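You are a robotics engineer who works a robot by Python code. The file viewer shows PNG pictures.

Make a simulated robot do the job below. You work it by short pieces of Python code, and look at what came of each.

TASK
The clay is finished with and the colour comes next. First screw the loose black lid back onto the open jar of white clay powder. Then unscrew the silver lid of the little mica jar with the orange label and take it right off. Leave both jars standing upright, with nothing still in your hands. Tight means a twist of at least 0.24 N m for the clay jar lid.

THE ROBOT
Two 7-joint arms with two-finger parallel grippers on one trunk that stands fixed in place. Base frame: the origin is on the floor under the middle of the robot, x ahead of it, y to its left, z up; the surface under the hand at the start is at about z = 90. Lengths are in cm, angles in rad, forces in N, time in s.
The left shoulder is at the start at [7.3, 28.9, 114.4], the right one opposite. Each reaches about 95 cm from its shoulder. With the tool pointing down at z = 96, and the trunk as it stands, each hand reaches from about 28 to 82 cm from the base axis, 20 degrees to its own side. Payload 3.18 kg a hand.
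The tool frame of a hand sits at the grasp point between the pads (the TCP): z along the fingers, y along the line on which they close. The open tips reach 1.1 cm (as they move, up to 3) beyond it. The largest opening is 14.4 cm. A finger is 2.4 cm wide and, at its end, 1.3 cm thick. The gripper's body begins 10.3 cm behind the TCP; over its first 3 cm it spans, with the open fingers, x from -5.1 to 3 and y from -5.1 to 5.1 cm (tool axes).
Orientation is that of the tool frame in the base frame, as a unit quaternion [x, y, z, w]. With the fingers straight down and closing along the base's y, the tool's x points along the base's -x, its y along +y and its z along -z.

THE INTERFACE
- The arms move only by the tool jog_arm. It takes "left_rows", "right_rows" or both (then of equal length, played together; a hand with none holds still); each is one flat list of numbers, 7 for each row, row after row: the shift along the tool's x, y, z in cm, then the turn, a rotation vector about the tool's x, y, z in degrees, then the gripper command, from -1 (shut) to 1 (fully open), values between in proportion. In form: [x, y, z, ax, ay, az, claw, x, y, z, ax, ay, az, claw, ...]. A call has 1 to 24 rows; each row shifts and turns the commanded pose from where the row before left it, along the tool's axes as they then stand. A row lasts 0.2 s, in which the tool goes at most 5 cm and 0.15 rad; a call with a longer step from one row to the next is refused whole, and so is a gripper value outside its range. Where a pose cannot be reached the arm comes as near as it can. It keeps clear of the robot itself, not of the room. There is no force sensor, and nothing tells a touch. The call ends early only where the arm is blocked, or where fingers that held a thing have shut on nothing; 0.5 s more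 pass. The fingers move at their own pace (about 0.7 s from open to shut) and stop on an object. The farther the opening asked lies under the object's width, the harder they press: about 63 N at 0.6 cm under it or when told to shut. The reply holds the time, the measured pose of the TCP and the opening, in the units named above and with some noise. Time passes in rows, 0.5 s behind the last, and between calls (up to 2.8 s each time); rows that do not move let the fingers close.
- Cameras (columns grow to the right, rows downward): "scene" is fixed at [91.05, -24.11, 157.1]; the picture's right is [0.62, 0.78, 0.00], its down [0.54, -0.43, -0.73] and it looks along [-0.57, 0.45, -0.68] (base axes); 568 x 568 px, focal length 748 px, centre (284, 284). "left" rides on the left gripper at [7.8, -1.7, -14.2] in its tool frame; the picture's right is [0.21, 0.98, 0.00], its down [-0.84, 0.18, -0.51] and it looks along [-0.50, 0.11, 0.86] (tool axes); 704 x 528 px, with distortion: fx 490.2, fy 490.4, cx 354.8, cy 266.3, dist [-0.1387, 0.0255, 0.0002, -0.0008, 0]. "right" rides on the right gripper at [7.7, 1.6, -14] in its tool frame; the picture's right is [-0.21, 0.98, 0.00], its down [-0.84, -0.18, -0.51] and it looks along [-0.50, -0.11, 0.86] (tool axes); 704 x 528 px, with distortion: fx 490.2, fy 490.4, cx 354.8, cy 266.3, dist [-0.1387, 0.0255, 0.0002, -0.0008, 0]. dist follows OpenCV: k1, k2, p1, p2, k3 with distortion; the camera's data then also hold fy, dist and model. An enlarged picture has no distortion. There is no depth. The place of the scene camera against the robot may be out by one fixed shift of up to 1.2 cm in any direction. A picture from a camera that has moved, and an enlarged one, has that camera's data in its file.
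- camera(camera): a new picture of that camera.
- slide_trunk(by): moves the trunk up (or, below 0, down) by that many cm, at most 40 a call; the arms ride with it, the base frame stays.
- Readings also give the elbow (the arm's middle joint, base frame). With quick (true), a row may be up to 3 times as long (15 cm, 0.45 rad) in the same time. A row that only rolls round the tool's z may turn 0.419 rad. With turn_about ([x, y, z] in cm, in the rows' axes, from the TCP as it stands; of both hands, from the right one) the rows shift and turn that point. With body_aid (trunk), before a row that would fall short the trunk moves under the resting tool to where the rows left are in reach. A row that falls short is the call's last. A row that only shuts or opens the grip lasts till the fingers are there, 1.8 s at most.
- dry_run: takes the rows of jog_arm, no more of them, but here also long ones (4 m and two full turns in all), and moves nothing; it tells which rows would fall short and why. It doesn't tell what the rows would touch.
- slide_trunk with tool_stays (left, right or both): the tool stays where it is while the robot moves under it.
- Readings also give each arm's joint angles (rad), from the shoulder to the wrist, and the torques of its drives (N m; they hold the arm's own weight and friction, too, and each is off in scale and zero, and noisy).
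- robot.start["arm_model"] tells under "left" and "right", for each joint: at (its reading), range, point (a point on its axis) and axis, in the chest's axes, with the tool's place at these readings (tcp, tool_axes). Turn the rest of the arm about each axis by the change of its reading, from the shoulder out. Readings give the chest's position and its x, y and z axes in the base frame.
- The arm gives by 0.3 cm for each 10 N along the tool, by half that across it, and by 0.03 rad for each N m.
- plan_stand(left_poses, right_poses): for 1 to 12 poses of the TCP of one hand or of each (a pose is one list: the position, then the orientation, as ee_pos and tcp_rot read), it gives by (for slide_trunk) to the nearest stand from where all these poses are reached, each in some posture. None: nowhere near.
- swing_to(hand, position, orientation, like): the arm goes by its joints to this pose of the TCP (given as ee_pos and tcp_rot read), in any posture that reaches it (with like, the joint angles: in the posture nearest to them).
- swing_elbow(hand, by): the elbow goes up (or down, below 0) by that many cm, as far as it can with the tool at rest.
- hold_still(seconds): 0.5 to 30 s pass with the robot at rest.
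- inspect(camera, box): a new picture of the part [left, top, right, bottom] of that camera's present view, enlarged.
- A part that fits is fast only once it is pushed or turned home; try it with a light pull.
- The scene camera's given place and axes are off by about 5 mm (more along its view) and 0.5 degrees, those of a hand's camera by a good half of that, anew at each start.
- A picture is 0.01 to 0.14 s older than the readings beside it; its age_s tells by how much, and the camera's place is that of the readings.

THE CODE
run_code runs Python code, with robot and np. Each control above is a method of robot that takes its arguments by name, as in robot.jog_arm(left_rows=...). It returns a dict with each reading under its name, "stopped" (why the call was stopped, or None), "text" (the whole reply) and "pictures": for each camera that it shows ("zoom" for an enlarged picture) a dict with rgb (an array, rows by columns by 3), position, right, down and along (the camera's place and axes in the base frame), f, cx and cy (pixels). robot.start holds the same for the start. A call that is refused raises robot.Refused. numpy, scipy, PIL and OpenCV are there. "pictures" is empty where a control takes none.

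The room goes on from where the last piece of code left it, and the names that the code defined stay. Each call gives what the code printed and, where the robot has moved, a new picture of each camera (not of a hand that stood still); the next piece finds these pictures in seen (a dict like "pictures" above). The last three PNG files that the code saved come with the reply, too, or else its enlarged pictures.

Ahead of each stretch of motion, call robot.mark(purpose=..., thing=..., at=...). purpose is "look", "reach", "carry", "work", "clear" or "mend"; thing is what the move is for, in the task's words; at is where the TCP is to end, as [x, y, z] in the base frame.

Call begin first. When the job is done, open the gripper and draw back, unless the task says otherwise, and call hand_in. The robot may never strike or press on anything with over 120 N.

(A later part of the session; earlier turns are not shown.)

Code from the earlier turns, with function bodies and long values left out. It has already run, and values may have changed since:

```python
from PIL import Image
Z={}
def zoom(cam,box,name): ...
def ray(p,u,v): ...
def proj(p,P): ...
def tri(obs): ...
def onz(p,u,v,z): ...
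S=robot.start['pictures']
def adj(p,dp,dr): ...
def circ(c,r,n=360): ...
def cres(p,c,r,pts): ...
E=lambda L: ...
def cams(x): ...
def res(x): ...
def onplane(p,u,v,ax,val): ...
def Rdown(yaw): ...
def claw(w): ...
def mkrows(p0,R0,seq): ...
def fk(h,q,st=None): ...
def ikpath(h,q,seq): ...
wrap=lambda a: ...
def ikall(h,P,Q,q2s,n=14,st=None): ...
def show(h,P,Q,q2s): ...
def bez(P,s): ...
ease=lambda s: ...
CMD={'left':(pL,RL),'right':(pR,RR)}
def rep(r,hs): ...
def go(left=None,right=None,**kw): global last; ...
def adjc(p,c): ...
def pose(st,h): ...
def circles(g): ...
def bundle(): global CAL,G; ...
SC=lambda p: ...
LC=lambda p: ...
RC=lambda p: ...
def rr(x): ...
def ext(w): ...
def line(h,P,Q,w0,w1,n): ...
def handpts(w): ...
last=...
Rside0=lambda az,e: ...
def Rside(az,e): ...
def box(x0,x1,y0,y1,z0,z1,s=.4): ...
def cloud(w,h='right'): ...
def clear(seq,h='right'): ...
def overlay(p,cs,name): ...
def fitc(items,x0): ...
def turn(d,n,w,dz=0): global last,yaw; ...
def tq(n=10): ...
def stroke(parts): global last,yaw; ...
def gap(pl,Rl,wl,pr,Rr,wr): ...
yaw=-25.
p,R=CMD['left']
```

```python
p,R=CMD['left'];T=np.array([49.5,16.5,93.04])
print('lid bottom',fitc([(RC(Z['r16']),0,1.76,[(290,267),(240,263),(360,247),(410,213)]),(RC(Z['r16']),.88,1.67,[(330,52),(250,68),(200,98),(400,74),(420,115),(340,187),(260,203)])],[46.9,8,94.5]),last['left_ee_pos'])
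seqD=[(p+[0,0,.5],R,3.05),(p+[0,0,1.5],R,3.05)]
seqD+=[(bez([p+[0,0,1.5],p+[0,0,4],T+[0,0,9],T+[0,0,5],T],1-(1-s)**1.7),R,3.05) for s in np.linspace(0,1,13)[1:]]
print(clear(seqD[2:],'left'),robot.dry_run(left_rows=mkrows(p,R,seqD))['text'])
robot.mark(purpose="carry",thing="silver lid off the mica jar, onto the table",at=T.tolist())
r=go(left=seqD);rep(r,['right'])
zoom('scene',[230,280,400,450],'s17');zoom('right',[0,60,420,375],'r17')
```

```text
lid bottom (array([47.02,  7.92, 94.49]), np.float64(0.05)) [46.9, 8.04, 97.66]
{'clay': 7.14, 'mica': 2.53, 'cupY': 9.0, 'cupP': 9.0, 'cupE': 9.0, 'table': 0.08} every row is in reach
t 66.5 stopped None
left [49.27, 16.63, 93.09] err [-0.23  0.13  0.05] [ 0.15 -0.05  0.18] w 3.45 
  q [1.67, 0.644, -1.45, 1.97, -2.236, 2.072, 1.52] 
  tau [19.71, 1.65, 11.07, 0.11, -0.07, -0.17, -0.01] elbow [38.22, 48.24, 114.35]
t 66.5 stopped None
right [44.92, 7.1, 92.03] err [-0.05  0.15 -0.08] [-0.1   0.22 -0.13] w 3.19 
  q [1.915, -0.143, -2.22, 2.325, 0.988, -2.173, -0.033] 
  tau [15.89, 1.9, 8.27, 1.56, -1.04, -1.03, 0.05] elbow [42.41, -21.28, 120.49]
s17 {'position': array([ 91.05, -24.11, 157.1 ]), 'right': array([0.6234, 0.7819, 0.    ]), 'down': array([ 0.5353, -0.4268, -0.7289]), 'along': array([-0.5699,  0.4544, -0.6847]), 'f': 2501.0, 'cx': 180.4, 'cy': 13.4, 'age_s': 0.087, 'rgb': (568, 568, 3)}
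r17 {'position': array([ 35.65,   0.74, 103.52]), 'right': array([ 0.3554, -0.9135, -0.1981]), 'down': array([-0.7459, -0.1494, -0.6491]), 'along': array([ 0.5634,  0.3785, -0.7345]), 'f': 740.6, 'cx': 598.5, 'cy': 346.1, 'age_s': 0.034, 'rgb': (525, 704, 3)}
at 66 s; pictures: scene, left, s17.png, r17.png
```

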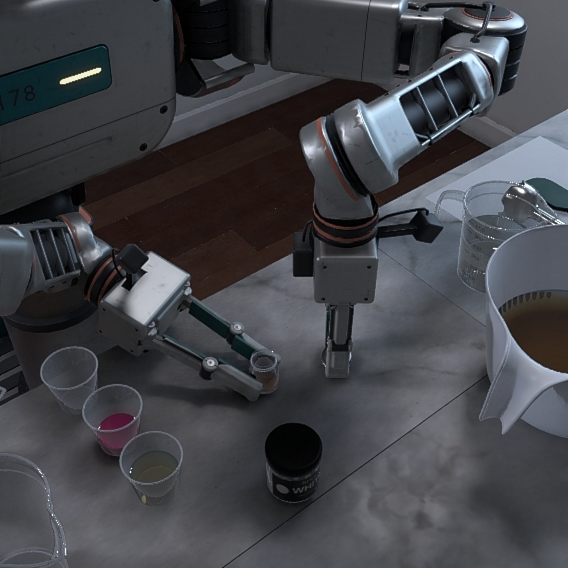

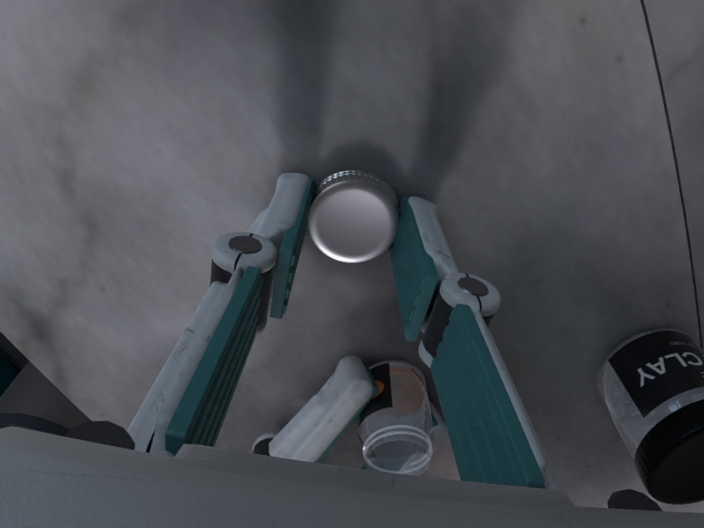

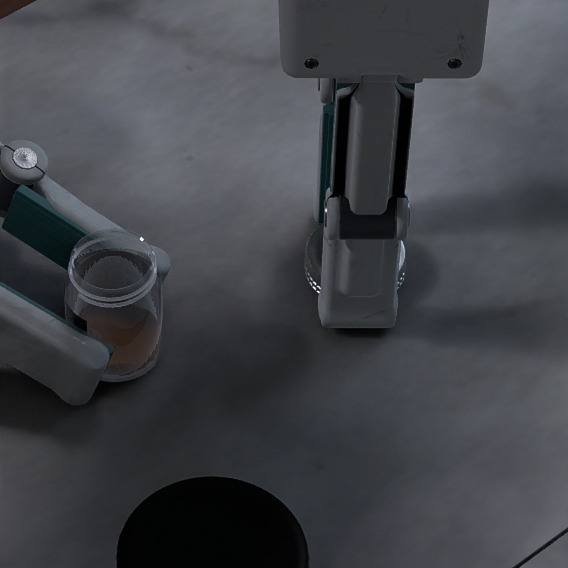

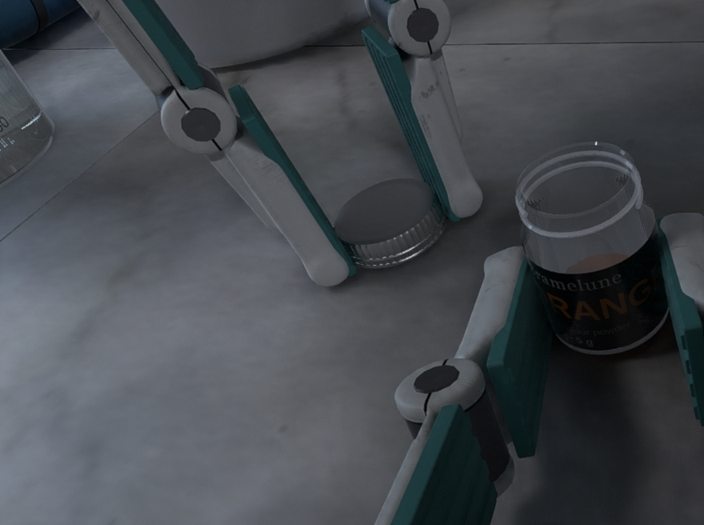

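```python
pl,Rl=CMD['left'];pr,Rr=CMD['right']
EL=np.array([46.5,21,110.]);ER=pr+[-2.5,-2,13]
sl=[(pl,Rl,5.5)];sr=[(pr,Rr,5.8)]
for s in np.linspace(0,1,9)[1:]:
    u=ease(s);sl.append((bez([pl,pl+[0,0,9],EL],u),Rl,5.5+3.5*u));sr.append((bez([pr,pr+[-2.5,-1.15,5],ER],u),Rr,5.8+3.2*u))
g=min(gap(*a,*b)[0] for a,b in zip(sl,sr));d=robot.dry_run(left_rows=mkrows(pl,Rl,sl),right_rows=mkrows(pr,Rr,sr))['text']
print(g,clear(sr),clear(sl,'left'),d)
if g>.8 and d=='every row is in reach':
    robot.mark(purpose="clear",thing="open mica jar and its silver lid",at=EL.tolist())
    r=go(left=sl,right=sr)
    zoom('scene',[200,310,400,510],'s18')
    Image.fromarray(np.hstack([S['scene']['rgb'],robot.camera(camera='scene')['pictures']['scene']['rgb']])).save('cmp.png')
```

```text
5.24 {'clay': 6.52, 'mica': 1.09, 'cupY': 8.34, 'cupP': 5.06, 'cupE': 3.1, 'table': 0.13} {'clay': 8.66, 'mica': 5.08, 'cupY': 9.0, 'cupP': 9.0, 'cupE': 9.0, 'table': 0.22} right hand would fall short: row 8 (row 8: joint 4 at its end (1 is at the shoulder); short by 0.9 cm and 0.0 rad; the last pose is in reach with the trunk moved by 5.0 cm; with body_aid the robot looks for a place from which the rows are in reach)
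at 66 s; pictures: scene
```

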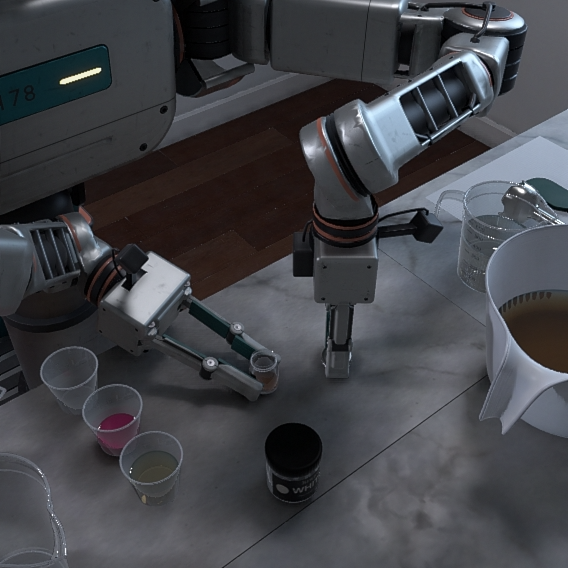

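```python
EL=np.array([46.5,23,110.]);ER=pr+[0,0,13]
sl=[(pl,Rl,5.5)];sr=[(pr,Rr,5.8)]
for s in np.linspace(0,1,9)[1:]:
    u=ease(s);sl.append((bez([pl,pl+[0,0,9],EL],u),Rl,5.5+3.5*u));sr.append((bez([pr,pr+[-1.5,-.7,5],ER],u),Rr,5.8+3.2*u))
g=min(gap(*a,*b)[0] for a,b in zip(sl,sr));d=robot.dry_run(left_rows=mkrows(pl,Rl,sl),right_rows=mkrows(pr,Rr,sr))['text']
print(g,clear(sr),d)
if g>.8 and d=='every row is in reach':
    robot.mark(purpose="clear",thing="open mica jar and its silver lid",at=EL.tolist())
    r=go(left=sl,right=sr)
    zoom('scene',[200,310,400,510],'s18')
    Image.fromarray(np.hstack([S['scene']['rgb'],robot.camera(camera='scene')['pictures']['scene']['rgb']])).save('cmp.png')
```

```text
5.24 {'clay': 6.52, 'mica': 1.09, 'cupY': 8.21, 'cupP': 5.47, 'cupE': 3.11, 'table': 0.13} every row is in reach
t 69.3 stopped None
left [46.44, 22.97, 109.91] err [-0.06 -0.03 -0.09] [ 0.26 -0.    0.18] w 8.86 
  q [2.035, 0.782, -1.408, 1.948, -2.049, 2.356, 1.258] 
  tau [18.43, -1.59, 9.78, -3.17, -0.02, -0.03, -0.03] elbow [33.26, 52.55, 124.59]
right [44.89, 7.0, 105.04] err [-0.08  0.05 -0.07] [-0.03  0.33 -0.05] w 9.11 
  q [2.154, 0.017, -1.899, 2.431, 1.194, -2.023, -0.276] 
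  tau [16.27, 3.67, 8.46, -0.65, -0.99, -0.94, 0.04] elbow [40.13, -26.52, 130.38]
s18 {'position': array([ 91.05, -24.11, 157.1 ]), 'right': array([0.6234, 0.7819, 0.    ]), 'down': array([ 0.5353, -0.4268, -0.7289]), 'along': array([-0.5699,  0.4544, -0.6847]), 'f': 2125.9, 'cx': 238.6, 'cy': -73.8, 'age_s': 0.072, 'rgb': (568, 568, 3)}
at 69 s; pictures: scene, right, left, s18.png, cmp.png
```

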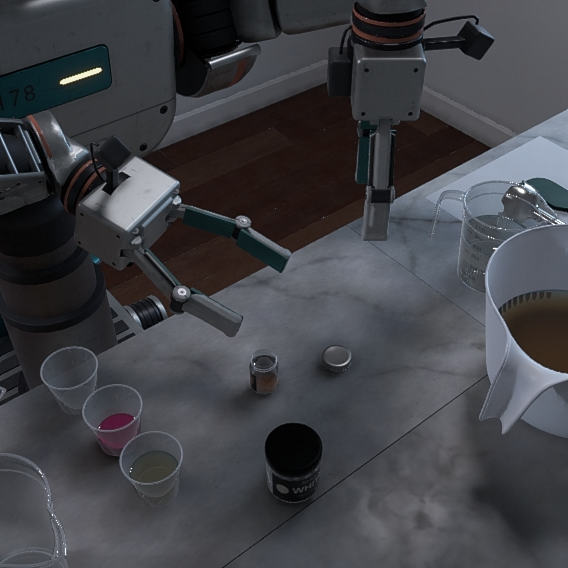

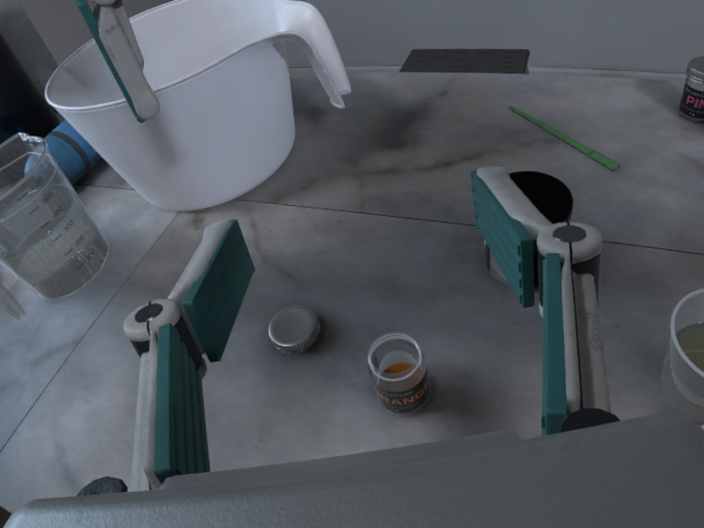

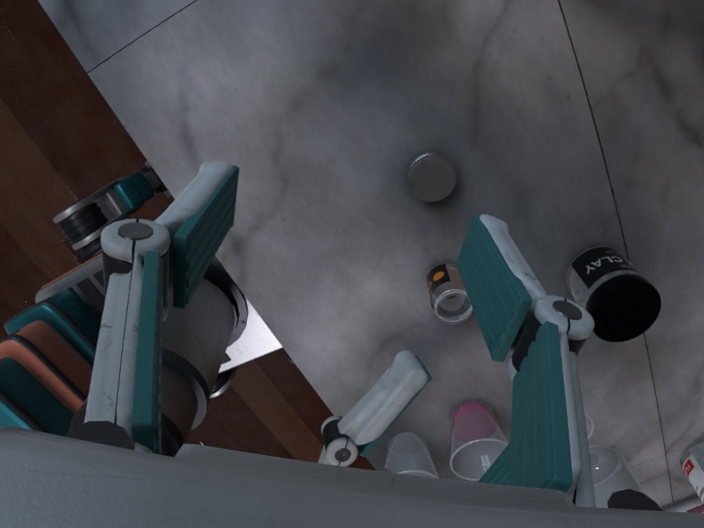

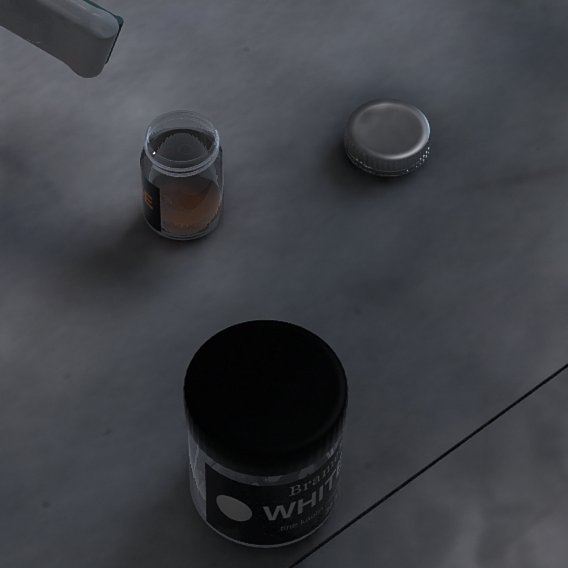

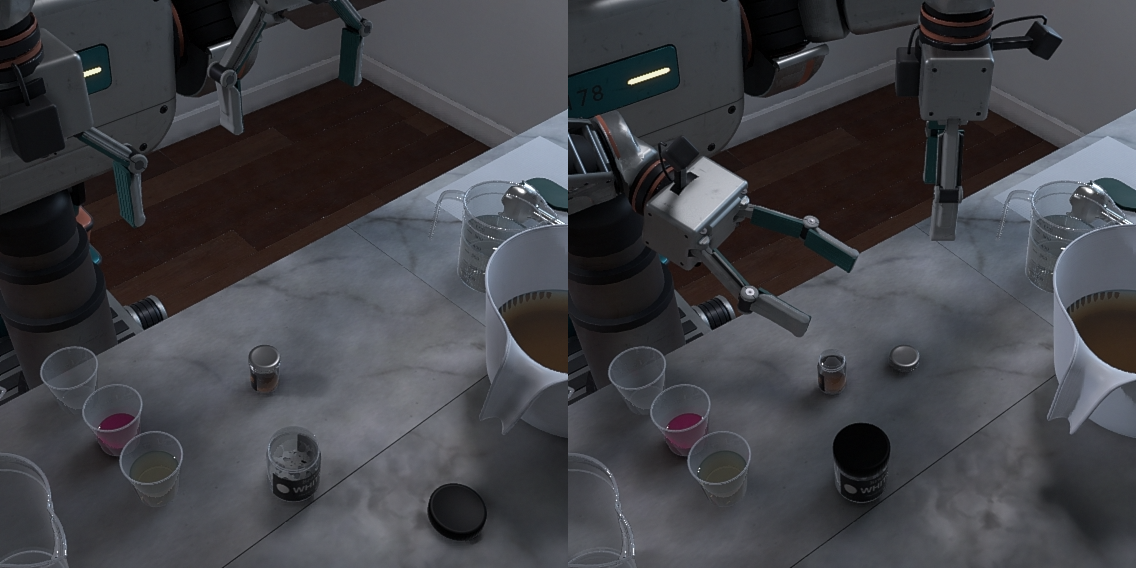

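Request:
hand_in()

```text
Handed in.
```

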